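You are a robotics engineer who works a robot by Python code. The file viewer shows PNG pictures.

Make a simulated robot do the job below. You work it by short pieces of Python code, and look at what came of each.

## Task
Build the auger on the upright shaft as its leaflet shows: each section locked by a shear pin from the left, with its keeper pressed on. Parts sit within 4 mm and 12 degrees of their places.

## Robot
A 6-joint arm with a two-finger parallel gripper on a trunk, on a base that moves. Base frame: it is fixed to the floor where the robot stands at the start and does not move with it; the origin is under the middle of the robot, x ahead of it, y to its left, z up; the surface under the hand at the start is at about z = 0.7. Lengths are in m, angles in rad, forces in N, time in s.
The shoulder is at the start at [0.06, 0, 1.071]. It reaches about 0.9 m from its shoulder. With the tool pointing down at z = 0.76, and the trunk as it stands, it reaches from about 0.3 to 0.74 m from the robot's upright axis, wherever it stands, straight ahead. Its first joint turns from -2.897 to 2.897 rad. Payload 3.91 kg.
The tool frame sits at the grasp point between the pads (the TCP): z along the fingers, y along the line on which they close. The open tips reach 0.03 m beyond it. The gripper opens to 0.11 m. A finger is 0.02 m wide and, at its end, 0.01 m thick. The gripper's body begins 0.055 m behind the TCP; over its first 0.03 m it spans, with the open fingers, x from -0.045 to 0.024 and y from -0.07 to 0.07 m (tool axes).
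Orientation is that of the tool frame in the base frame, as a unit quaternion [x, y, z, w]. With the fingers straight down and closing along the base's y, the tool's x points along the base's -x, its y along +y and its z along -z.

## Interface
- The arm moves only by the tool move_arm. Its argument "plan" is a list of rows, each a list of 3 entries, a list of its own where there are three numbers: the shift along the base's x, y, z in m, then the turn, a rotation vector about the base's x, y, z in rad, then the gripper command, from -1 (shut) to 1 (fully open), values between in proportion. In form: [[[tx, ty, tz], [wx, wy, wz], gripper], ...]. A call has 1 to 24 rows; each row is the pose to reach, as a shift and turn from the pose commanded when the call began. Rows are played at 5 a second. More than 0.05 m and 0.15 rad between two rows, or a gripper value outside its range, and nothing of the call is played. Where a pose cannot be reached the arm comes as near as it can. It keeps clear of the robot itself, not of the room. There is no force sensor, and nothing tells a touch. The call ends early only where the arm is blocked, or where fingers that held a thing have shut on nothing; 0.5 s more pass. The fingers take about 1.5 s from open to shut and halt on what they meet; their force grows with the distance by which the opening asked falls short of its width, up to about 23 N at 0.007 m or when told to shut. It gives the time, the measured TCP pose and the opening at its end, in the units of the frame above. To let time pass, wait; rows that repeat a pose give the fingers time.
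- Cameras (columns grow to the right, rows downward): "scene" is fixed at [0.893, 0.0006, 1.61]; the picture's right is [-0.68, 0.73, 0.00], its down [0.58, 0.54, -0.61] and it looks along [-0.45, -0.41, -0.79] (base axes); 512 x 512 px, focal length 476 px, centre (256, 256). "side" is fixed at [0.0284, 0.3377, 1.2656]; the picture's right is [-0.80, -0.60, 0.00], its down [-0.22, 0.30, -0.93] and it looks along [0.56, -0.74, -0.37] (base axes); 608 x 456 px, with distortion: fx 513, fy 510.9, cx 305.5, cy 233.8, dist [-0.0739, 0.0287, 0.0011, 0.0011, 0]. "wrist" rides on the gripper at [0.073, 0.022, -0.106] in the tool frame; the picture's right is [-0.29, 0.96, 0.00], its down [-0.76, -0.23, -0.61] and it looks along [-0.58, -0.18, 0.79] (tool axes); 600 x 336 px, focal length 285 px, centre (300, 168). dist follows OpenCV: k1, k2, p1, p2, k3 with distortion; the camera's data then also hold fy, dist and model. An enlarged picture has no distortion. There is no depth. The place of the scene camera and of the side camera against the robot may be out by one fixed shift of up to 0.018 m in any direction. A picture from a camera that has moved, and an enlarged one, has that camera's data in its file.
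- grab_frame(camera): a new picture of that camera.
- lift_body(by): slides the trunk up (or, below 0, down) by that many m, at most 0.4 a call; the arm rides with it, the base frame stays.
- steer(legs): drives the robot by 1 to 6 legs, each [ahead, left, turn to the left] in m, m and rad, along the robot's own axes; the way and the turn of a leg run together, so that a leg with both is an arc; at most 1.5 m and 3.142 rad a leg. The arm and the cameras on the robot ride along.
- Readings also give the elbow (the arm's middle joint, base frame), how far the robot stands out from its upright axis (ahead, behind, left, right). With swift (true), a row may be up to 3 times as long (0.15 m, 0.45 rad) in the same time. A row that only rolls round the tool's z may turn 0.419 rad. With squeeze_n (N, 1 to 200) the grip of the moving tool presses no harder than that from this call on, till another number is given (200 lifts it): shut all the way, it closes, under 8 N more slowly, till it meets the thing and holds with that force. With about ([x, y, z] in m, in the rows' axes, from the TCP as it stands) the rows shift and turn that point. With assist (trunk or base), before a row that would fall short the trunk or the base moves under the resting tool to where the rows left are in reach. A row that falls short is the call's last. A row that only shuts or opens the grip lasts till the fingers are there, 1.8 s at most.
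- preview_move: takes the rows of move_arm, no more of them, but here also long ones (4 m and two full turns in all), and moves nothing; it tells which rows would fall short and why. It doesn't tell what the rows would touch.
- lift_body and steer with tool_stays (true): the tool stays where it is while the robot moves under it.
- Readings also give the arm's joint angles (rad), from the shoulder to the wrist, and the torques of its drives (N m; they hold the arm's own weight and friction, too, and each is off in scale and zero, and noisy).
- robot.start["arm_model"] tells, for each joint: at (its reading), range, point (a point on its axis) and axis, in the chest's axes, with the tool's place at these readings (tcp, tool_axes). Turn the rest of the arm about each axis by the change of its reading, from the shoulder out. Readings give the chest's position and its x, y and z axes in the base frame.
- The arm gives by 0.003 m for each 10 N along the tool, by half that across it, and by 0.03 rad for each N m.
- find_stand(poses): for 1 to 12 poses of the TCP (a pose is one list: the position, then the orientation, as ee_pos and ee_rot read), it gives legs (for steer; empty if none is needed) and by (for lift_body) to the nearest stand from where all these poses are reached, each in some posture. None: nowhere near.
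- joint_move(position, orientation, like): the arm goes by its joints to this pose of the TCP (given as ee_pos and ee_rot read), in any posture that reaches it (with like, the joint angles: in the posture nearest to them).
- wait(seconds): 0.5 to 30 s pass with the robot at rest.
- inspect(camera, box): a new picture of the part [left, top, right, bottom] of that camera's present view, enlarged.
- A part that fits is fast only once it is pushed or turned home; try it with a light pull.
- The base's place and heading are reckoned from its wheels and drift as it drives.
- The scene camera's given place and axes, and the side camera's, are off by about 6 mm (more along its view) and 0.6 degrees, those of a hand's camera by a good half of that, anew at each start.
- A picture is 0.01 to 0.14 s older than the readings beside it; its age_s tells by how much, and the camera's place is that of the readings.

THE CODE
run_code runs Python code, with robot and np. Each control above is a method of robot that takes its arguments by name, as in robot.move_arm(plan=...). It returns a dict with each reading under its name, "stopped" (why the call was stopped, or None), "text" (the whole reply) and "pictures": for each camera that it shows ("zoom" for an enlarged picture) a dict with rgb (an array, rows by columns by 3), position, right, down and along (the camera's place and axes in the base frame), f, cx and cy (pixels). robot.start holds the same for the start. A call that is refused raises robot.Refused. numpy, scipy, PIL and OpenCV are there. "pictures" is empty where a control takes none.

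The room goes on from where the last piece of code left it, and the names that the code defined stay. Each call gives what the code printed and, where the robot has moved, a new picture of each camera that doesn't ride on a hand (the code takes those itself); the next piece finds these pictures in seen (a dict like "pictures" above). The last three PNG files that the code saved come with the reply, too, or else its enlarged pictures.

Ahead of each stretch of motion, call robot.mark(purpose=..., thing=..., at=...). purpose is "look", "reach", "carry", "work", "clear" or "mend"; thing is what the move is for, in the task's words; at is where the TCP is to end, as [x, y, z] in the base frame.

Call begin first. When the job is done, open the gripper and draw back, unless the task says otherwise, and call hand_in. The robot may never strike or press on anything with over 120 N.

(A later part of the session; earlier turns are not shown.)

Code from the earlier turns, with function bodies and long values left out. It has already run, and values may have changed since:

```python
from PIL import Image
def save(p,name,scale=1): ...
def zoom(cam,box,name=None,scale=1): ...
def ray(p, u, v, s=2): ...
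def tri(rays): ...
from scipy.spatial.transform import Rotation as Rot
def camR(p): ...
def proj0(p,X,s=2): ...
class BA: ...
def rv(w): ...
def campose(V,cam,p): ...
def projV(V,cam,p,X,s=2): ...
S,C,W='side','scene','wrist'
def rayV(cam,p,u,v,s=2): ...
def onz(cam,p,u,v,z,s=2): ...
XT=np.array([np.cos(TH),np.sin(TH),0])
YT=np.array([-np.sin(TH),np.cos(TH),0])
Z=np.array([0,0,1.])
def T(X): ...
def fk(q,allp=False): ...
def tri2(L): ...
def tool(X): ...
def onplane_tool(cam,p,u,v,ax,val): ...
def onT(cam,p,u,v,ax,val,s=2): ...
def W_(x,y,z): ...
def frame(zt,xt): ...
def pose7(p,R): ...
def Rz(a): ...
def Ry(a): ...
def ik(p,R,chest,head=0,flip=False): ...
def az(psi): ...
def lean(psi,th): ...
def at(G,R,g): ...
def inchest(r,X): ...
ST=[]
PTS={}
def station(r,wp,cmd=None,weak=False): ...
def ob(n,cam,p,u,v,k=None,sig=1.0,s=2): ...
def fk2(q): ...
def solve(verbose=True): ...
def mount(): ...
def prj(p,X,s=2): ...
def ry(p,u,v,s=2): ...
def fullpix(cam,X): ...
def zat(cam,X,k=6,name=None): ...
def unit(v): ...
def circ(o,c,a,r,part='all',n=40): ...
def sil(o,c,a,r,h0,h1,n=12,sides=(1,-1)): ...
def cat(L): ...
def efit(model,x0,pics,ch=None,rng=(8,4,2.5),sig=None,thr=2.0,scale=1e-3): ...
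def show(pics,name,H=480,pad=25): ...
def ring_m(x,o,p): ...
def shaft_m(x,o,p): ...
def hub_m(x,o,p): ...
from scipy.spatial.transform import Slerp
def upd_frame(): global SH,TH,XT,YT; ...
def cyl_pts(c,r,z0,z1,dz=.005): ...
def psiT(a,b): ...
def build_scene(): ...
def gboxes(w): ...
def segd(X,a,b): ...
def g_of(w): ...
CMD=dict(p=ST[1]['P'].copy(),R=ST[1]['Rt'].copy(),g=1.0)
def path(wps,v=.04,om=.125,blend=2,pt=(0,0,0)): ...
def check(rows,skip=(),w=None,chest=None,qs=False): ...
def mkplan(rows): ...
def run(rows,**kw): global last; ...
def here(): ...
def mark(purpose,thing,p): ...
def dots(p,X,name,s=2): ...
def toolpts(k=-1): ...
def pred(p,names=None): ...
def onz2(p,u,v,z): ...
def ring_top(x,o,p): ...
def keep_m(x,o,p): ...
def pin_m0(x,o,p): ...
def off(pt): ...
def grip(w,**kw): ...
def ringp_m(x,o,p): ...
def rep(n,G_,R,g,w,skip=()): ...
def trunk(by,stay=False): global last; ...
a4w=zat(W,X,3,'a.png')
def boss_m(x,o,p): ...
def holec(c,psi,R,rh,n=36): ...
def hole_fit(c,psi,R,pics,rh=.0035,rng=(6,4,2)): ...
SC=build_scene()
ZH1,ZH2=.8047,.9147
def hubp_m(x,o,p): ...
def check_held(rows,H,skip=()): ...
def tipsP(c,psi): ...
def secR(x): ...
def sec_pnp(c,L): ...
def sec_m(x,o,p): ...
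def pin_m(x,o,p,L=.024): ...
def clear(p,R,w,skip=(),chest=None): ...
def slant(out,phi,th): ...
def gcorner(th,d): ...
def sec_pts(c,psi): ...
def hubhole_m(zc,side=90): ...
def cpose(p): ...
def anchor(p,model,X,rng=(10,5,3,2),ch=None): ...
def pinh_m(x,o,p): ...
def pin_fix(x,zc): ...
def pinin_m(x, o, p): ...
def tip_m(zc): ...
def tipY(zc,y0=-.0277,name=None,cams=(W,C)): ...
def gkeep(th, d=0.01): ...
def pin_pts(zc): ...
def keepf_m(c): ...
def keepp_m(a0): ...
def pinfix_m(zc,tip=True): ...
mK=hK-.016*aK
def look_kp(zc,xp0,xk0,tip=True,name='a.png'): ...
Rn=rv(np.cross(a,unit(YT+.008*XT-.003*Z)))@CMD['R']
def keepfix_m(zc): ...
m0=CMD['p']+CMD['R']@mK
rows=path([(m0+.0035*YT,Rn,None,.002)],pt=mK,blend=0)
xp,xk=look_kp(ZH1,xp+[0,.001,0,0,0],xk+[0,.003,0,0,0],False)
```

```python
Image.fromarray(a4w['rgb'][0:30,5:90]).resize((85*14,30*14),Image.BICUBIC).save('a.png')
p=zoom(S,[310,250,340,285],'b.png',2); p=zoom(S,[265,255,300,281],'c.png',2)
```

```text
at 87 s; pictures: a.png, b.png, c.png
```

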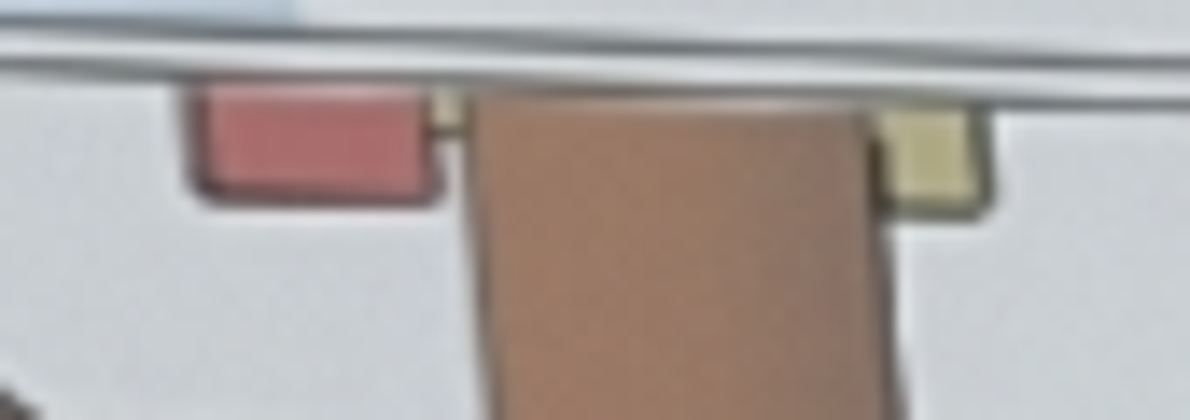

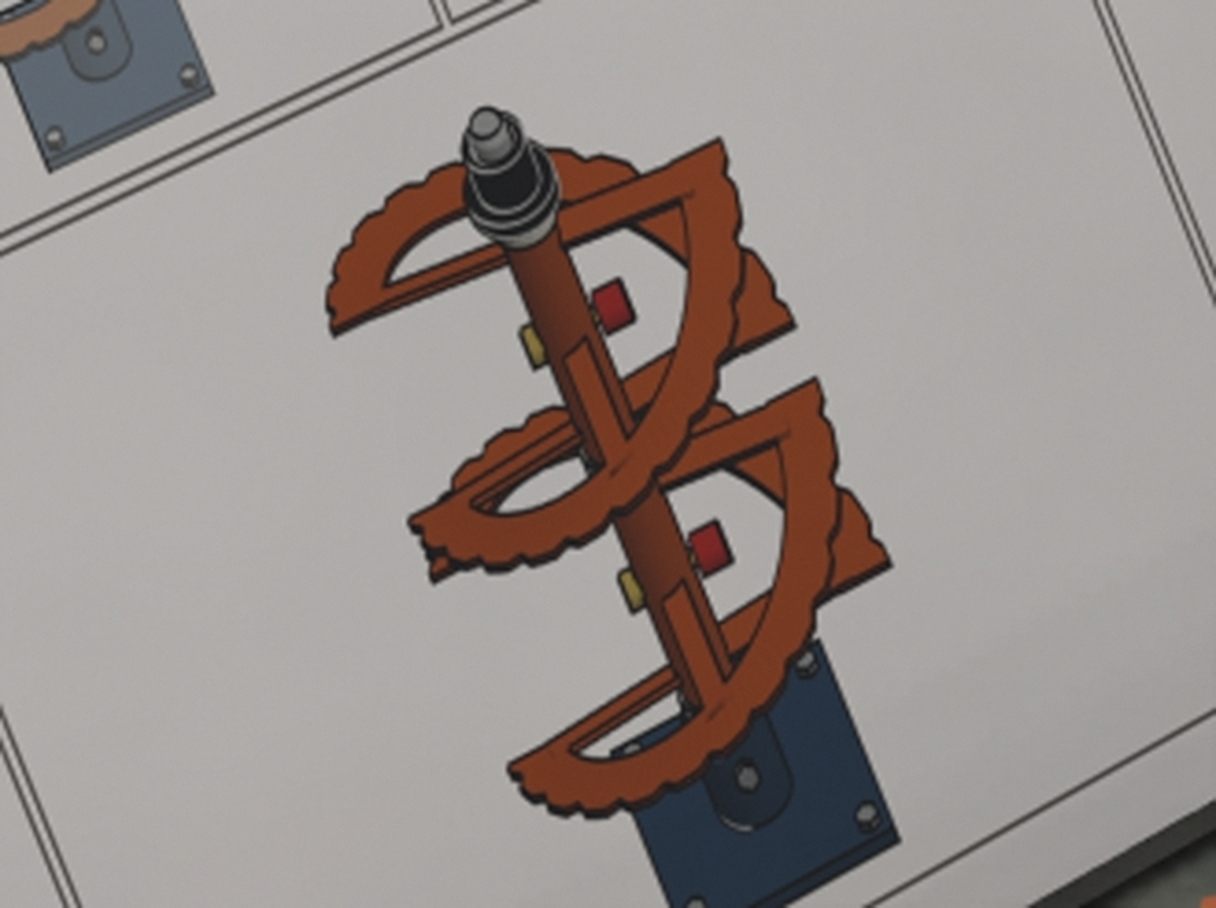

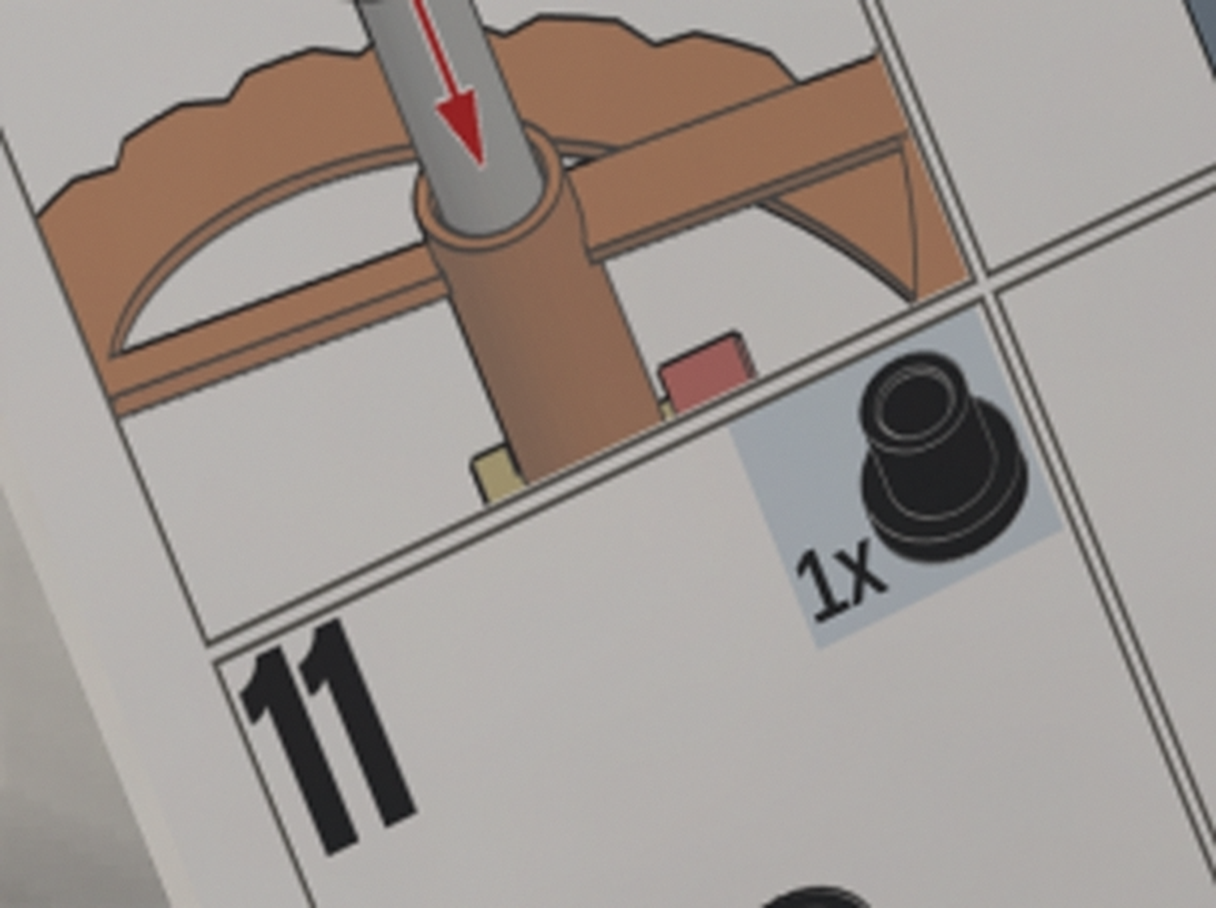

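```python
m0=CMD['p']+CMD['R']@mK
mark('work','try the first keeper with a light pull',CMD['p']-.005*YT)
run(path([(m0-.005*YT,Rn,None,.0025)],pt=mK,blend=0))
xp,xk=look_kp(ZH1,xp-[0,.0012,0,0,0],np.r_[-.0005,-.0187,0,0,0],False)
```

```text
t 87.4 w 0.0137 read-cmd [-0.1 -1.6  1.7] [ 3.  4. -5.] fk-cmd [ 0.4 -0.7  1.3] [ 0.  3. -1.] trunk 0.139 
  q [1.005, 1.356, 0.0, 1.199, 0.855, 1.897, 0.365] tau [-0.22, -15.84, 0.14, -2.51, 0.39, 1.35, 0.05]
 pin [-0.1 16.3 -0.8 30.2 27.5] 0.18 tip [ -1.4 -25.5  -2. ] 
 keeper [ -0.2 -20.7   0.2  24.6   3.8] 0.34 engaged 4.8
at 87 s; pictures: scene, side, a.png
```

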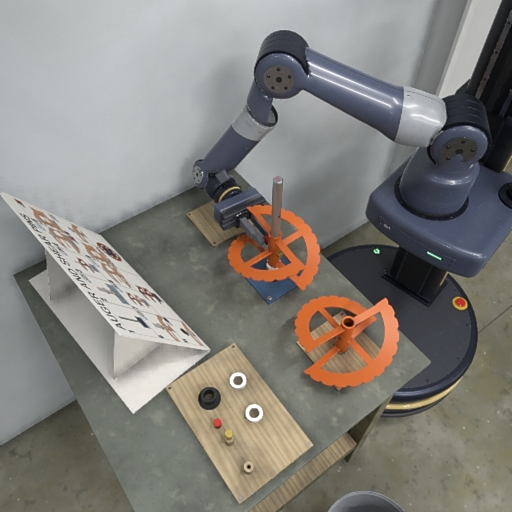

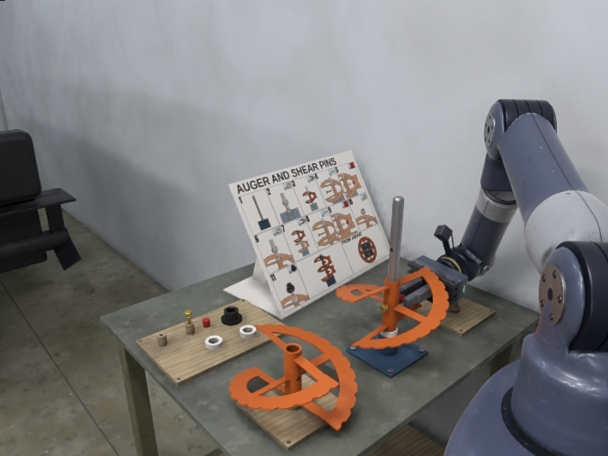

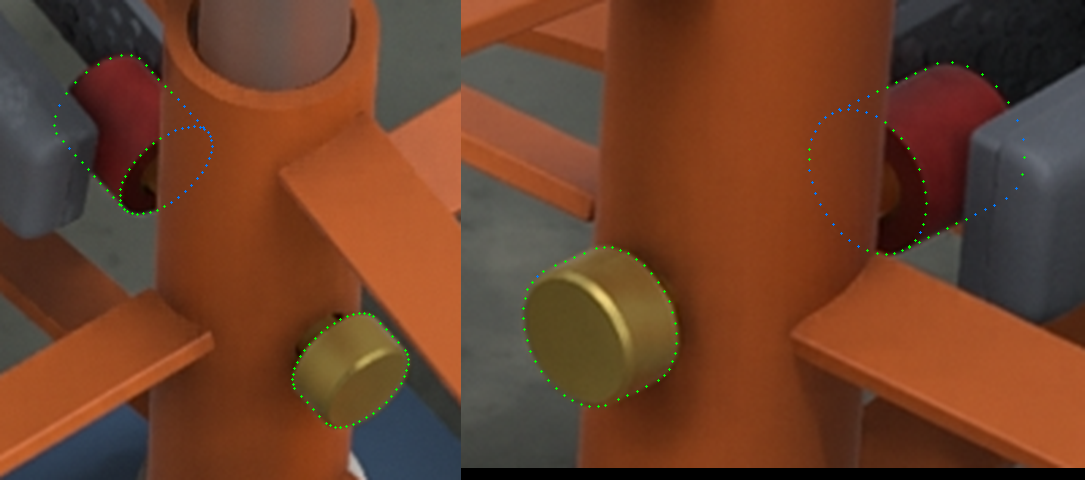

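```python
m0=CMD['p']+CMD['R']@mK
mark('work','slide the first keeper back onto the shear pin',CMD['p']+.005*YT)
run(path([(m0+.0052*YT-.0003*Z,Rn,None,.003)],pt=mK,blend=0))
xp,xk=look_kp(ZH1,xp,np.r_[-.0005,-.015,0,0,0],False)
def pk_pts(zc,yh,yk): return np.array([W_(r*np.cos(a),y,zc+r*np.sin(a)) for r,ys in ((.007,(yh,yh+.0035,yh+.007)),(.0075,(yk,yk-.005,yk-.011,yk-.016))) for y in ys for a in np.linspace(0,6.28,14)])
SC['pin1']=pk_pts(ZH1,xp[1],xk[1]); yc=(xp[1]+.007+xk[1]-.016)/2; print(yc)
for psi in (180,0):
  for ph in (32,36,40,44,48):
    for gz in (.02,.024):
        R=lean(psi,ph) if psi else lean(180,-ph); q,o=clear(at(W_(0,yc,ZH1),R,[0,0,gz]),R,.064)
        print(psi,ph,gz,q[[0,1,3,4,5,6]].round(2),{n:round(1000*float(d),1) for n,d in o.items() if d<.02})
```

```text
t 88.1 w 0.0137 read-cmd [ 0.2 -0.6  1.8] [ 3.  5. -3.] fk-cmd [ 0.4 -0.   1. ] [ 3.  5. -1.] trunk 0.139 
  q [0.997, 1.353, 0.0, 1.215, 0.86, 1.887, 0.361] tau [-0.36, -16.24, 0.05, -2.34, 0.38, 1.22, 0.02]
 pin [-0.2 16.4 -0.7 24.3 28.9] 0.18 tip [ -1.2 -25.4  -1.9] 
 keeper [  0.2 -15.    0.3  53.1  17.9] 0.28 engaged 10.4
-0.0038208582833623352
180 32 0.02 [ 0.63  0.62  2.2   2.3   0.29 -2.68] {'shaft': -4.6, 'S1': -0.6, 'hub1': 14.9, 'pin1': 4.8}
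180 32 0.024 [ 0.63  0.61  2.2   2.27  0.29 -2.66] {'shaft': -3.4, 'S1': -0.6, 'hub1': 14.9, 'pin1': 4.8}
180 36 0.02 [ 0.65  0.65  2.23  2.45  0.4  -2.86] {'shaft': -0.4, 'S1': 1.9, 'hub1': 14.9, 'pin1': 4.8}
180 36 0.024 [ 0.65  0.63  2.24  2.44  0.4  -2.84] {'shaft': 2.4, 'S1': 1.9, 'hub1': 14.9, 'pin1': 4.8}
180 40 0.02 [ 0.67  0.68  2.26  2.54  0.53 -2.97] {'shaft': 5.4, 'S1': 4.3, 'hub1': 14.9, 'pin1': 4.8}
180 40 0.024 [ 0.67  0.67  2.27  2.53  0.52 -2.96] {'shaft': 7.7, 'S1': 4.3, 'hub1': 14.9, 'pin1': 4.8}
180 44 0.02 [ 0.69  0.72  2.29  2.58  0.65 -3.04] {'shaft': 11.5, 'S1': 6.7, 'hub1': 14.9, 'pin1': 4.8}
180 44 0.024 [ 0.7   0.71  2.3   2.57  0.65 -3.04] {'shaft': 14.1, 'S1': 6.7, 'hub1': 14.9, 'pin1': 4.8}
180 48 0.02 [ 0.71  0.77  2.31  2.61  0.78 -3.1 ] {'shaft': 17.5, 'S1': 5.5, 'hub1': 14.9, 'pin1': 4.8}
180 48 0.024 [ 0.72  0.76  2.32  2.6   0.78 -3.1 ] {'shaft': 18.9, 'S1': 5.5, 'hub1': 14.9, 'pin1': 4.8}
0 32 0.02 [ 0.43  0.93  1.41 -0.12  1.35 -0.16] {'shaft': -10.1, 'S1': -0.1, 'hub1': 14.9, 'pin1': 4.8}
0 32 0.024 [ 0.43  0.93  1.41 -0.12  1.36 -0.16] {'shaft': -10.1, 'S1': -0.1, 'hub1': 14.9, 'pin1': 4.8}
0 36 0.02 [ 0.42  0.97  1.36 -0.13  1.43 -0.16] {'shaft': -8.7, 'S1': 2.2, 'hub1': 14.9, 'pin1': 4.8}
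0 36 0.024 [ 0.42  0.97  1.35 -0.13  1.44 -0.16] {'shaft': -7.0, 'S1': 2.2, 'hub1': 14.9, 'pin1': 4.8}
0 40 0.02 [ 0.42  1.01  1.31 -0.13  1.51 -0.15] {'shaft': -3.1, 'S1': 4.6, 'hub1': 14.9, 'pin1': 4.8}
0 40 0.024 [ 0.42  1.01  1.3  -0.13  1.52 -0.15] {'shaft': -2.7, 'S1': 4.6, 'hub1': 14.9, 'pin1': 4.8}
0 44 0.02 [ 0.41  1.06  1.26 -0.14  1.59 -0.15] {'shaft': 3.9, 'S1': 7.0, 'hub1': 14.9, 'pin1': 4.8}
0 44 0.024 [ 0.41  1.06  1.25 -0.14  1.6  -0.15] {'shaft': 6.1, 'S1': 7.0, 'hub1': 14.9, 'pin1': 4.8}
0 48 0.02 [ 0.41  1.1   1.2  -0.15  1.66 -0.15] {'shaft': 14.1, 'S1': 9.3, 'hub1': 14.9, 'pin1': 4.8}
0 48 0.024 [ 0.41  1.1   1.19 -0.15  1.68 -0.15] {'shaft': 17.1, 'S1': 9.3, 'hub1': 14.9, 'pin1': 4.8}
at 88 s; pictures: scene, side, a.png
```

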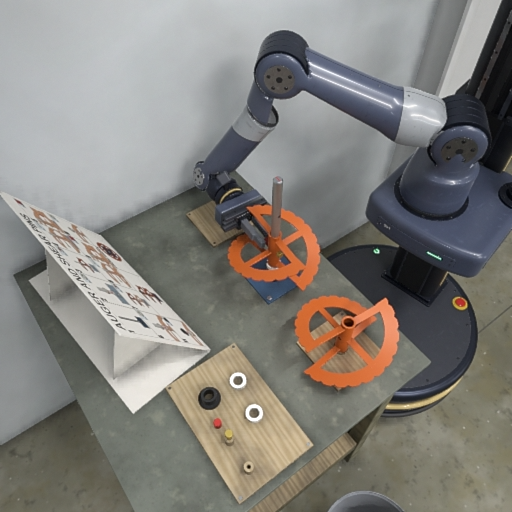

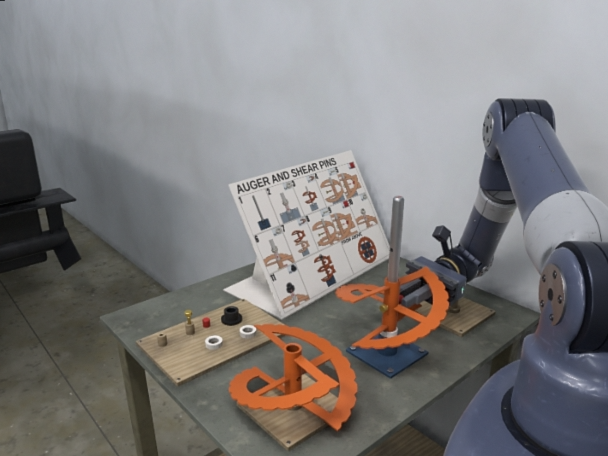

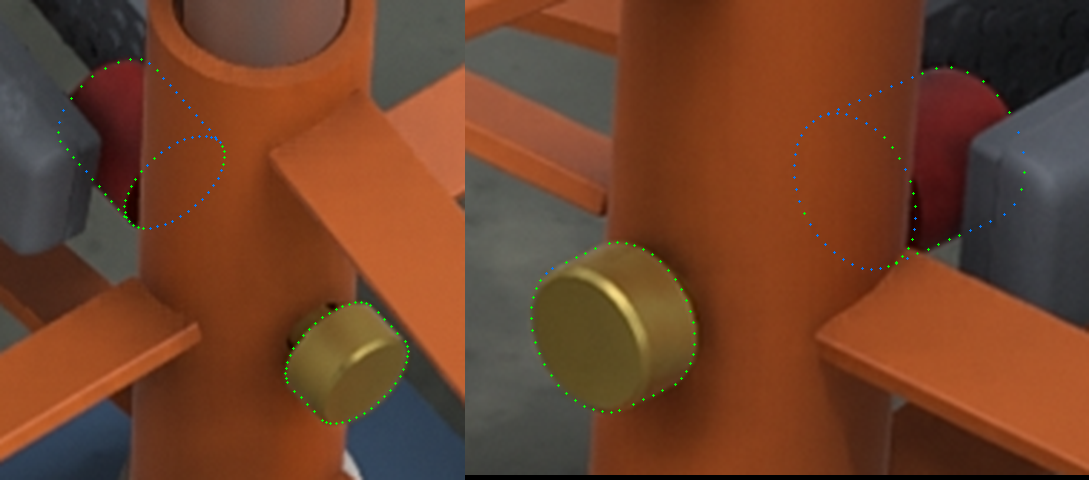

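```python
gQ=np.array([0,0,.021]); RQ=lean(180,-51)
def to_pinch(zc,yq=-.0056):
    g0=CMD['p']+CMD['R']@gQ; Q=W_(0,yq,zc-.001); mid=Slerp([0,1],Rot.from_matrix([CMD['R'],RQ]))
    return Q,path([(g0-.019*YT,CMD['R'],None,.01),(g0-.021*YT+.02*XT+.004*Z,CMD['R'],None,.014),(g0-.021*YT+.048*XT+.035*Z,mid(.05).as_matrix(),None,.025),
      (Q-.085*RQ[:,2]+.022*Z-.02*YT,mid(.6).as_matrix(),g_of(.05)),(Q-.07*RQ[:,2],RQ,g_of(.068)),(Q-.035*RQ[:,2],RQ,None,.018)],om=.135,pt=gQ)
sv=CMD['g']; CMD['g']=g_of(.024); Q,rows=to_pinch(ZH1); CMD['g']=sv
def detail(rows,names,w=None):
    for i,(p,R,g) in enumerate(rows):
        q,o=clear(p,R,(g+1)*.055 if w is None else w); print(i+1,q[[0,1,3,4,5,6]].round(2),{n:round(1000*float(o[n])) for n in names})
detail(rows,['S1','shaft','pin1','wall','pegB','leaf'])
check([(at(Q-t*RQ[:,2],RQ,gQ),RQ,g_of(.068)) for t in np.linspace(0,.04,9)])
```

```text
1 [1.   1.36 1.21 0.86 1.89 0.36] {'S1': 12, 'shaft': 16, 'pin1': 4, 'wall': 46, 'pegB': 11, 'leaf': 205}
2 [1.01 1.36 1.19 0.85 1.9  0.36] {'S1': 17, 'shaft': 23, 'pin1': 4, 'wall': 39, 'pegB': 11, 'leaf': 206}
3 [1.01 1.37 1.15 0.85 1.92 0.38] {'S1': 20, 'shaft': 28, 'pin1': 6, 'wall': 32, 'pegB': 11, 'leaf': 203}
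4 [1.   1.38 1.11 0.87 1.94 0.41] {'S1': 19, 'shaft': 31, 'pin1': 9, 'wall': 28, 'pegB': 15, 'leaf': 196}
5 [0.98 1.37 1.06 0.88 1.97 0.45] {'S1': 15, 'shaft': 32, 'pin1': 12, 'wall': 28, 'pegB': 30, 'leaf': 187}
6 [0.94 1.36 1.01 0.87 2.01 0.48] {'S1': 14, 'shaft': 36, 'pin1': 22, 'wall': 30, 'pegB': 55, 'leaf': 180}
7 [0.9  1.35 0.94 0.83 2.05 0.48] {'S1': 20, 'shaft': 38, 'pin1': 31, 'wall': 35, 'pegB': 75, 'leaf': 174}
8 [0.86 1.35 0.88 0.76 2.1  0.45] {'S1': 21, 'shaft': 38, 'pin1': 35, 'wall': 46, 'pegB': 90, 'leaf': 167}
9 [0.82 1.34 0.82 0.68 2.14 0.41] {'S1': 23, 'shaft': 39, 'pin1': 40, 'wall': 60, 'pegB': 108, 'leaf': 152}
10 [0.77 1.34 0.78 0.6  2.18 0.36] {'S1': 26, 'shaft': 41, 'pin1': 46, 'wall': 78, 'pegB': 125, 'leaf': 138}
11 [0.72 1.33 0.73 0.51 2.21 0.3 ] {'S1': 30, 'shaft': 42, 'pin1': 52, 'wall': 98, 'pegB': 141, 'leaf': 126}
12 [0.68 1.31 0.7  0.42 2.23 0.24] {'S1': 36, 'shaft': 45, 'pin1': 59, 'wall': 122, 'pegB': 158, 'leaf': 115}
13 [0.63 1.3  0.69 0.32 2.23 0.16] {'S1': 40, 'shaft': 46, 'pin1': 63, 'wall': 148, 'pegB': 173, 'leaf': 106}
14 [0.58 1.28 0.7  0.21 2.21 0.08] {'S1': 40, 'shaft': 46, 'pin1': 63, 'wall': 175, 'pegB': 184, 'leaf': 99}
15 [ 0.54  1.26  0.74  0.11  2.16 -0.  ] {'S1': 37, 'shaft': 46, 'pin1': 60, 'wall': 205, 'pegB': 184, 'leaf': 93}
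16 [ 0.49  1.23  0.78  0.02  2.09 -0.07] {'S1': 32, 'shaft': 46, 'pin1': 58, 'wall': 236, 'pegB': 182, 'leaf': 90}
17 [ 0.44  1.2   0.84 -0.07  2.02 -0.13] {'S1': 22, 'shaft': 44, 'pin1': 56, 'wall': 267, 'pegB': 180, 'leaf': 89}
18 [ 0.41  1.18  0.91 -0.13  1.95 -0.16] {'S1': 14, 'shaft': 38, 'pin1': 49, 'wall': 289, 'pegB': 178, 'leaf': 91}
19 [ 0.4   1.16  0.98 -0.15  1.88 -0.17] {'S1': 13, 'shaft': 30, 'pin1': 36, 'wall': 297, 'pegB': 172, 'leaf': 97}
20 [ 0.4   1.15  1.03 -0.15  1.84 -0.16] {'S1': 10, 'shaft': 24, 'pin1': 24, 'wall': 297, 'pegB': 168, 'leaf': 101}
21 [ 0.4   1.15  1.04 -0.15  1.83 -0.16] {'S1': 9, 'shaft': 22, 'pin1': 19, 'wall': 297, 'pegB': 166, 'leaf': 103}
9 rows; clear mm {'shaft': (19.1, 3), 'S1': (7.5, 1), 'hub1': (15.1, 3), 'pin1': (5.0, 3)}
 q min [ 0.4   1.14  1.03 -0.16  1.72 -0.16] max [ 0.41  1.15  1.16 -0.15  1.84 -0.15] step [0.   0.   0.02 0.   0.02 0.  ]
at 88 s; pictures: none, as the robot has not moved
```

```python
def ctop(psi,tilt): return lean(psi+180,-tilt)
RQ=ctop(0,50)
def to_pinch(zc,yq=-.0056):
    g0=CMD['p']+CMD['R']@gQ; Q=W_(0,yq,zc-.001)
    return Q,path([(g0-.019*YT,CMD['R'],None,.01),(g0-.021*YT+.02*XT+.003*Z,ctop(269,84),None,.014),(g0-.021*YT+.048*XT+.03*Z,ctop(269,76),None,.025),
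      (W_(.068,-.04,zc+.068),ctop(296,51),g_of(.04)),(Q-.075*RQ[:,2]+.003*Z,RQ,g_of(.068)),(Q-.035*RQ[:,2],RQ,None,.018)],om=.135,pt=gQ)
CMD['g']=g_of(.024); Q,rows=to_pinch(ZH1); CMD['g']=sv
check(rows); print(robot.preview_move(plan=mkplan(rows[:24]))['text'])
check([(at(Q-t*RQ[:,2],RQ,gQ),RQ,g_of(.068)) for t in np.linspace(0,.04,9)])
```

```text
22 rows; clear mm {'shaft': (16.4, 1), 'S1': (9.2, 22), 'pegB': (10.7, 2), 'hub1': (12.4, 1), 'pin1': (4.0, 1), 'wall': (29.0, 4)}
 q min [ 0.4   1.12  0.85 -0.15  1.81 -0.17] max [1.01 1.37 1.21 0.86 2.   0.57] step [0.05 0.06 0.06 0.09 0.05 0.09]
every row is in reach
9 rows; clear mm {'shaft': (19.1, 2), 'S1': (9.0, 1), 'hub1': (15.1, 2), 'pin1': (5.0, 2)}
 q min [ 0.4   1.12  1.04 -0.16  1.7  -0.16] max [ 0.41  1.14  1.17 -0.15  1.82 -0.15] step [0.   0.   0.02 0.   0.02 0.  ]
at 88 s; pictures: scene, side
```

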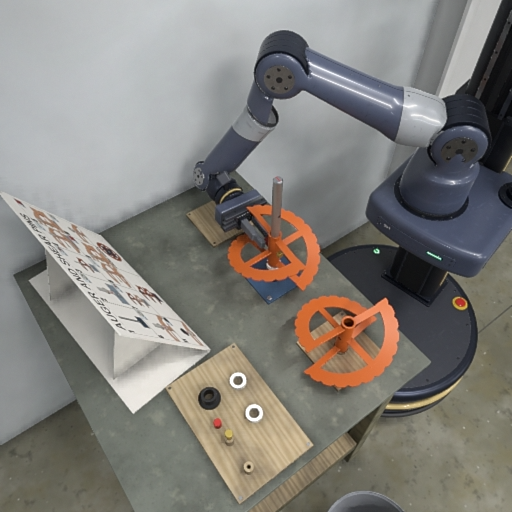

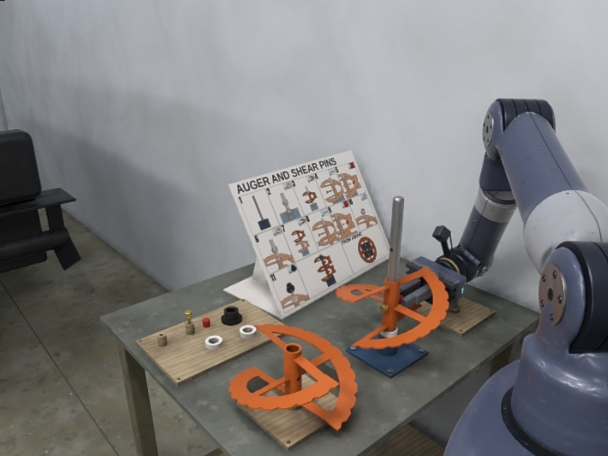

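```python
def to_pinch(zc,yq=-.0056):
    g0=CMD['p']+CMD['R']@gQ; Q=W_(0,yq,zc-.001)
    return Q,path([(g0-.019*YT,CMD['R'],None,.01),(g0-.021*YT+.02*XT+.003*Z,ctop(269,83.5),None,.014),(g0-.021*YT+.048*XT+.03*Z,ctop(268,75),None,.025),
      (W_(.068,-.04,zc+.068),ctop(296,48),g_of(.04)),(Q-.075*RQ[:,2]+.003*Z,RQ,g_of(.068)),(Q-.035*RQ[:,2],RQ,None,.018)],om=.135,pt=gQ)
mark('clear','first keeper',CMD['p']); grip(.024)
Q,rows=to_pinch(ZH1); check(rows)
mark('reach','first keeper and the head of its shear pin',at(Q,RQ,gQ))
run(rows); here(); print(off(gQ))
X=W_(0,-.005,ZH1); pw=zat(W,X,2.4,'a.png'); ps=zat(S,X,6,'b.png')
```

```text
t 88.7 w 0.024 read-cmd [ 0.2 -0.8  2. ] [-4. -1. -2.] fk-cmd [ 0.8 -0.5  1.6] [-5. -2. -1.] trunk 0.139 
  q [0.997, 1.349, 0.0, 1.216, 0.859, 1.883, 0.354] tau [0.07, -16.49, 0.01, -2.12, 0.34, 1.24, 0.01]
23 rows; clear mm {'shaft': (16.3, 1), 'S1': (9.2, 23), 'pegB': (10.7, 2), 'hub1': (12.3, 1), 'pin1': (4.0, 1), 'wall': (29.2, 4)}
 q min [ 0.4   1.09  0.86 -0.15  1.8  -0.17] max [1.01 1.37 1.21 0.86 1.98 0.57] step [0.04 0.06 0.06 0.08 0.05 0.09]
t 93.8 w 0.0682 read-cmd [0.5 1.3 1.6] [1. 1. 3.] fk-cmd [0.6 1.1 0.6] [ 2. -1.  2.] trunk 0.139 
  q [0.398, 1.133, 0.0, 1.059, -0.15, 1.81, -0.162] tau [0.26, -17.17, 0.2, -4.24, -0.06, 0.98, 0.07]
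[-0.0003  0.0005  0.0013]
at 94 s; pictures: scene, side, a.png, b.png
```

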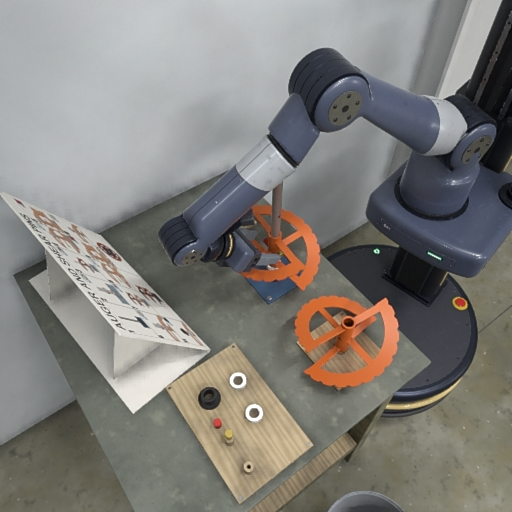

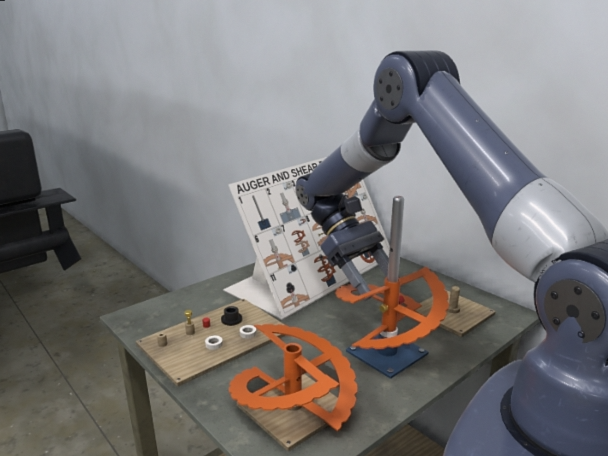

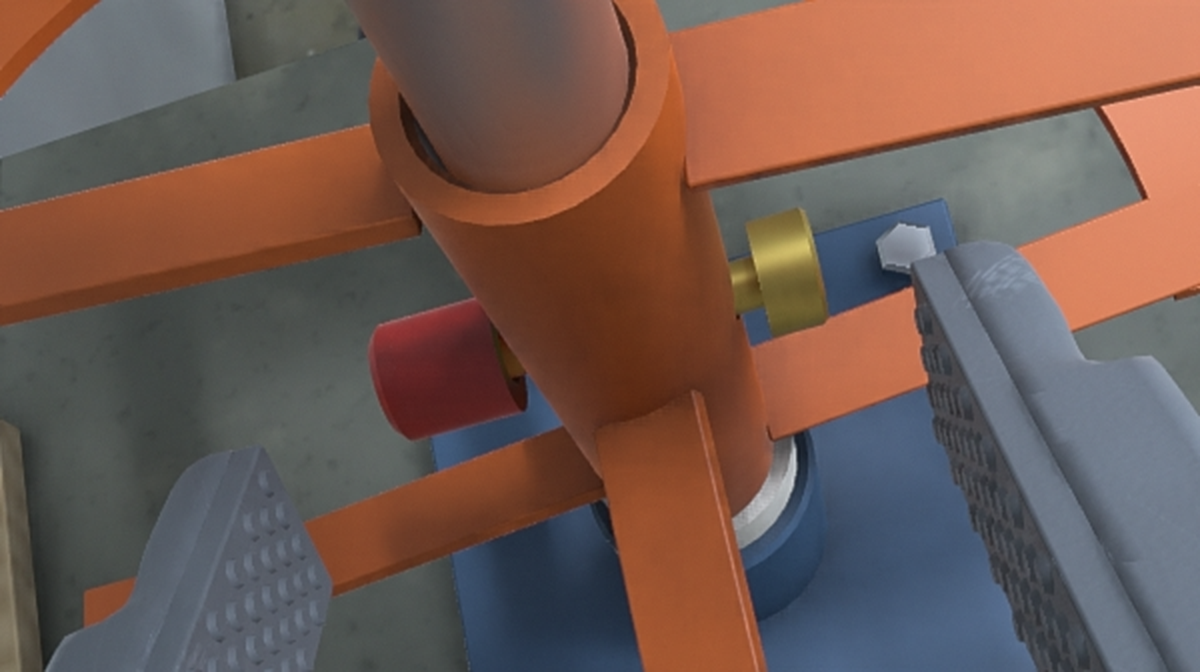

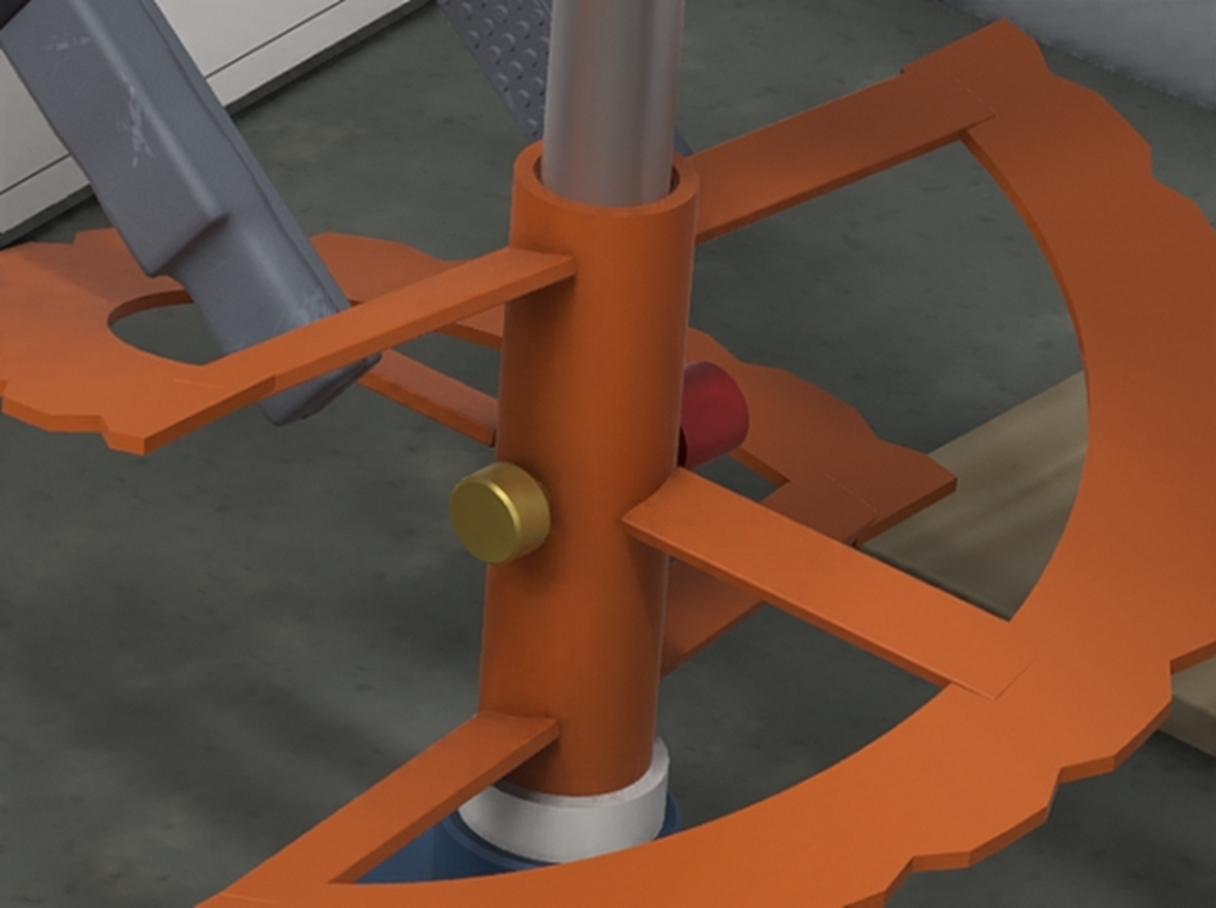

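```python
def span(zc,yh,yk,name='a.png'):
    p=zat(W,W_(0,-.005,zc),3.2)
    def m(x,o,p):
        h=W_(x[2],x[0],zc-.0003); k=W_(x[3],x[1],zc-.0003)
        return cat([circ(o,h,YT,.007,'near'),sil(o,h,YT,.007,.001,.006,5),circ(o,k,YT,.0075,'near'),sil(o,k,YT,.0075,-.014,-.002,8),circ(o,k-.0148*YT,YT,.0075,'near')])
    x,e=efit(m,[yh,yk,0,0],[p],rng=(14,8,4,2)); show([p],name,420,40); print(' head',round(1000*x[0],2),'mouth',round(1000*x[1],2),'between',round(1000*(x[0]-x[1]),2),e); return x
x=span(ZH1,.0164,-.0158)
run(path([(Q-.0003*YT,RQ,None,.012)],pt=gQ))
mark('work','press the first keeper onto the shear pin',CMD['p'])
grip(0); here(); x=span(ZH1,.0142,-.016,'b.png')
```

```text
head 15.17 mouth -16.66 between 31.83 0.13
t 95.0 w 0.0682 read-cmd [ 0.5 -0.1  3.5] [-0. -1.  1.] fk-cmd [0.5 1.  1.3] [ 1. -2.  3.] trunk 0.139 
  q [0.408, 1.121, 0.0, 1.175, -0.155, 1.705, -0.154] tau [-0.62, -16.47, 0.01, -3.85, -0.05, 1.04, 0.06]
t 100.2 w 0.0517 read-cmd [ 0.2 -0.3  3.1] [1. 3. 3.] fk-cmd [0.2 1.1 0.9] [3. 3. 2.] trunk 0.139 
  q [0.408, 1.124, 0.0, 1.173, -0.155, 1.709, -0.154] tau [-0.14, -15.96, 0.36, -3.77, -0.09, 1.0, 0.06]
 head 13.7 mouth -15.9 between 29.6 0.18
at 101 s; pictures: scene, side, a.png, b.png
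```

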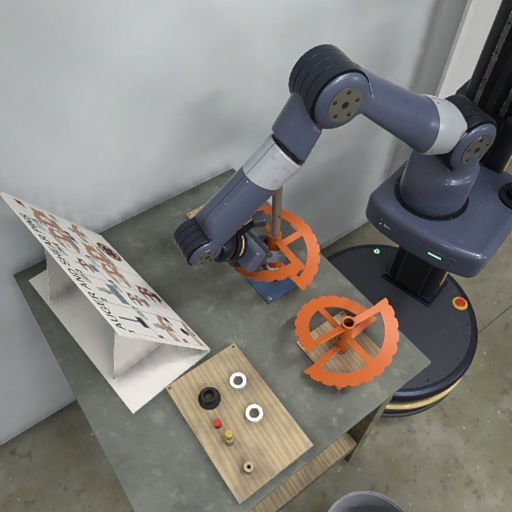

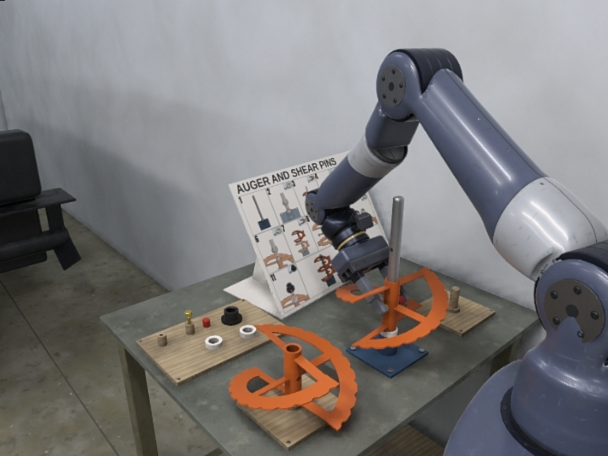

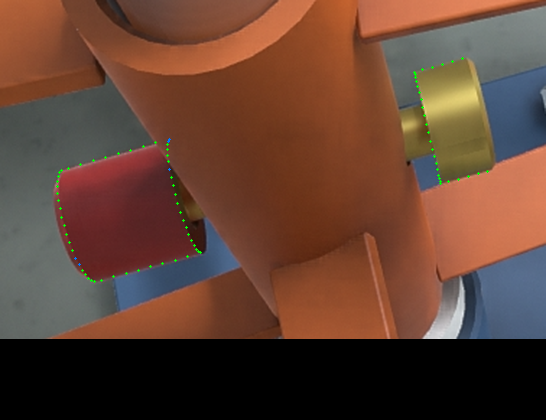

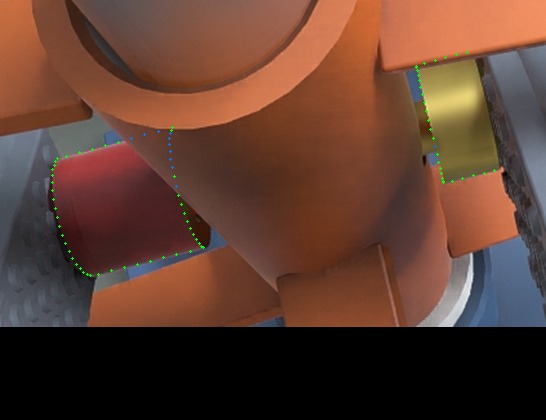

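```python
mark('clear','first keeper',CMD['p']); grip(.066); here(); x=span(ZH1,.0142,-.016,'a.png')
def to_pull(zc,Rk,yk=-.0165):
    K=at(W_(0,yk,zc-.0018),Rk,mK)+Rk@gQ; Q=CMD['p']+CMD['R']@gQ
    return path([(Q-.035*RQ[:,2],RQ,None,.02),(Q-.075*RQ[:,2]+.003*Z,RQ,None,.03),(W_(.068,-.04,zc+.068),ctop(296,48),g_of(.04)),(K-.021*YT+.048*XT+.03*Z,ctop(268,75),g_of(.026)),
      (K-.021*YT+.02*XT+.003*Z,ctop(269,83.5),None,.025),(K-.019*YT,Rk,None,.014),(K,Rk,None,.009)],om=.14,pt=gQ)
rows=to_pull(ZH1,Rn); check(rows)
mark('reach','first keeper, to try it',rows[-1][0]); run(rows); here()
zat(W,W_(0,-.025,ZH1),4,'b.png'); print(T(ST[-1]['P']+ST[-1]['Rt']@mK)-[0,0,ZH1])
```

```text
t 101.3 w 0.0659 read-cmd [1.1 0.2 1.6] [1. 3. 3.] fk-cmd [1.2 0.7 1. ] [3. 3. 2.] trunk 0.139 
  q [0.408, 1.126, 0.0, 1.168, -0.155, 1.712, -0.154] tau [-0.07, -16.07, 0.19, -3.93, -0.09, 1.08, 0.04]
 head 14.08 mouth -15.49 between 29.56 0.14
23 rows; clear mm {'shaft': (15.5, 23), 'boss': (49.6, 23), 'S1': (10.1, 1), 'pegB': (10.3, 21), 'hub1': (11.5, 23), 'pin1': (3.7, 1), 'wall': (27.9, 19)}
 q min [ 0.4   1.09  0.86 -0.16  1.72 -0.16] max [1.02 1.37 1.21 0.86 1.98 0.57] step [0.05 0.06 0.09 0.09 0.07 0.09]
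t 106.2 w 0.0256 read-cmd [-0.6 -0.4  1.2] [0. 6. 0.] fk-cmd [-0.1 -0.5  1.3] [-0.  4. -1.] trunk 0.139 
  q [1.0, 1.353, 0.0, 1.211, 0.857, 1.888, 0.361] tau [-0.37, -16.47, -0.03, -2.42, 0.37, 1.25, 0.04]
[-0.0011 -0.0172 -0.0004]
at 106 s; pictures: scene, side, a.png, b.png
```

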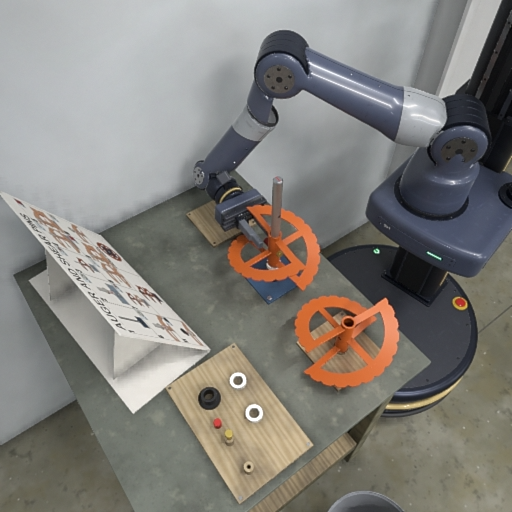

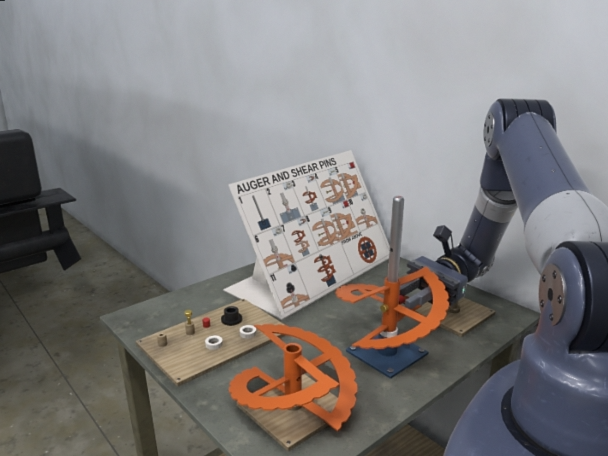

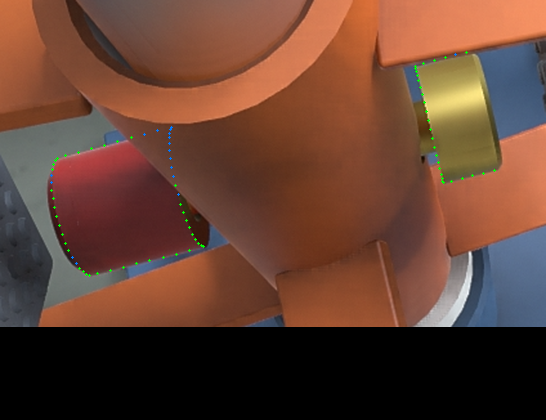

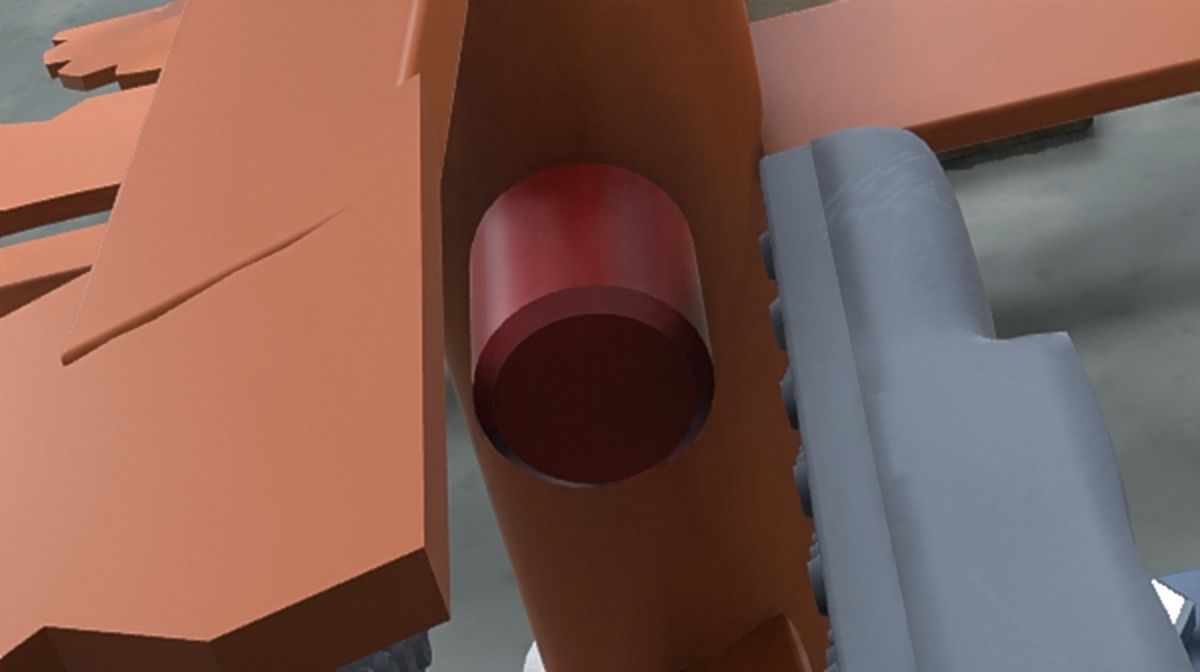

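```python
mark('work','try the first keeper with a light pull',CMD['p']-.0035*YT)
grip(0)
xp,xk=look_kp(ZH1,np.r_[0,.0145,-.0005,.01,.01],np.r_[-.0005,-.0155,0,0,0],False)
p0=CMD['p'].copy(); run([(p0-.002*YT,Rn,-1),(p0-.0035*YT,Rn,-1)])
xp,xk=look_kp(ZH1,np.r_[0,.0135,-.0005,.01,.01],np.r_[-.0005,-.0172,0,0,0],False,'b.png')
```

```text
t 107.0 w 0.0136 read-cmd [-1.2 -1.6  1.9] [-6. -1. -3.] fk-cmd [ 0.4 -0.8  1.8] [-8. -1. -3.] trunk 0.139 
  q [1.0, 1.349, 0.0, 1.213, 0.857, 1.883, 0.356] tau [0.26, -16.6, 0.23, -1.88, 0.27, 1.45, 0.05]
 pin [-0.9 14.6 -0.2  8.1 29.7] 0.2 tip [ -1.2 -27.2  -1.4] 
 keeper [ -0.1 -14.9   0.8   4.5  61. ] 0.4 engaged 12.3
t 107.6 w 0.0136 read-cmd [-0.1  0.9  2.5] [-4. -1. -5.] fk-cmd [0.2 0.8 1.4] [-4. -0. -5.] trunk 0.139 
  q [1.004, 1.353, 0.0, 1.208, 0.857, 1.888, 0.358] tau [1.13, -15.86, 0.01, -3.13, 0.14, 1.23, 0.04]
 pin [-0.8 12.8  0.4 11.7 13. ] 0.29 tip [ -1.3 -29.   -0.1] 
 keeper [ -0.6 -17.    0.6 -13.5  12.4] 0.2 engaged 12.0
at 108 s; pictures: scene, side, a.png, b.png
```

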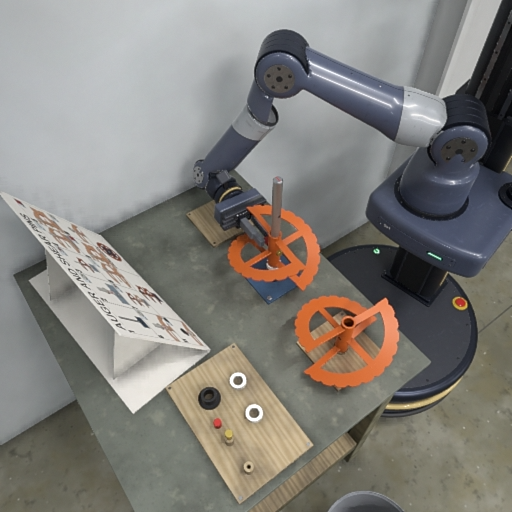

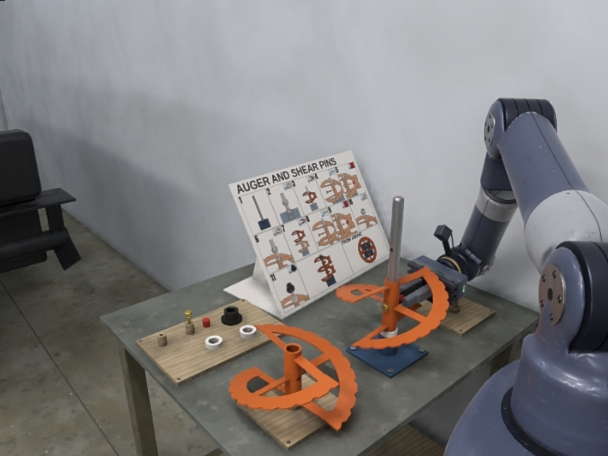

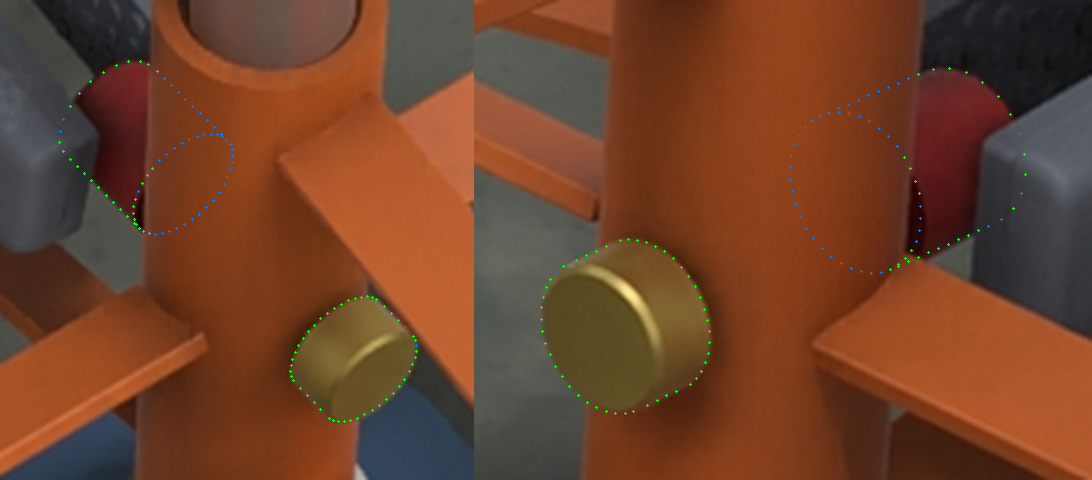

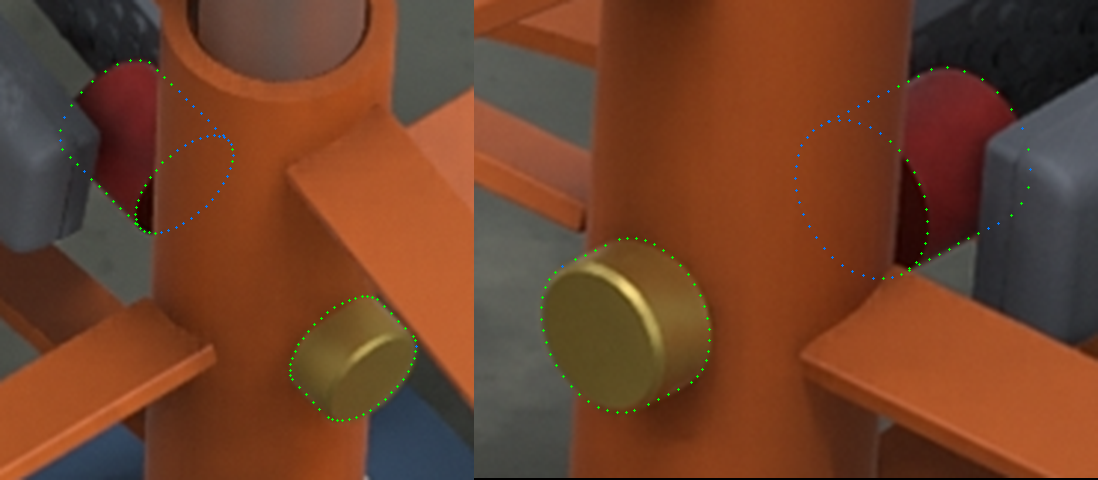

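```python
mark('clear','first keeper',CMD['p']); grip(.025)
SC['pin1']=pk_pts(ZH1,.0135,-.0165)
gR=np.array([.01-.0036*np.sin(np.radians(42)),0,.03-.0036*np.cos(np.radians(42))])-.001*np.array([np.cos(np.radians(42)),0,-np.sin(np.radians(42))])
Rr=lean(138,42); Gr=PTS['ring2']-.005*Z; g0=CMD['p']+CMD['R']@gR
def exit_right(g0): return [(g0-.017*YT,CMD['R'],None,.01),(g0-.019*YT+.02*XT+.003*Z,ctop(269,83.5),None,.014),(g0-.019*YT+.048*XT+.03*Z,ctop(268,75),None,.025)]
rows=path(exit_right(g0)+[(W_(.09,-.03,.96),ctop(275,35),g_of(.04)),(W_(.13,.06,1.03),lean(115,0),g_of(.052)),(W_(.2,.2,.93),lean(132,30),None),(Gr+.10*Z,Rr,None),(Gr+.025*Z,Rr,None,.028)],om=.14,pt=gR); check(rows)
check([(at(Gr,Rr,gR),Rr,g_of(.052))])
```

```text
t 108.1 w 0.0249 read-cmd [ 0.8 -0.1  2.2] [-0.  2. -4.] fk-cmd [ 0.1 -0.4  1.7] [-3. -0. -3.] trunk 0.139 
  q [1.005, 1.354, 0.0, 1.203, 0.855, 1.892, 0.36] tau [-0.65, -16.38, 0.15, -2.4, 0.32, 1.23, 0.02]
27 rows; clear mm {'shaft': (21.2, 1), 'A': (31.0, 27), 'ring1': (33.2, 27), 'ring2': (19.2, 27), 'k1': (49.4, 27), 'p1': (22.7, 26), 'holders': (25.2, 27), 'S1': (6.3, 5), 'pegB': (10.2, 2), 'hub1': (17.1, 1), 'pin1': (4.7, 1), 'table': (26.4, 27), 'wall': (26.2, 4)}
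 q min [-0.25  0.56  1.11 -1.09  0.78  0.36] max [1.02 1.37 1.28 0.86 1.92 2.02] step [0.1  0.11 0.04 0.14 0.11 0.13]
1 rows; clear mm {'A': (31.0, 1), 'ring1': (19.2, 1), 'ring2': (10.1, 1), 'k1': (43.2, 1), 'p1': (22.7, 1), 'holders': (21.2, 1), 'table': (1.4, 1)}
 q min [-0.25  1.22  1.21 -1.12  0.76  2.06] max [-0.25  1.22  1.21 -1.12  0.76  2.06] step
at 108 s; pictures: scene, side
```

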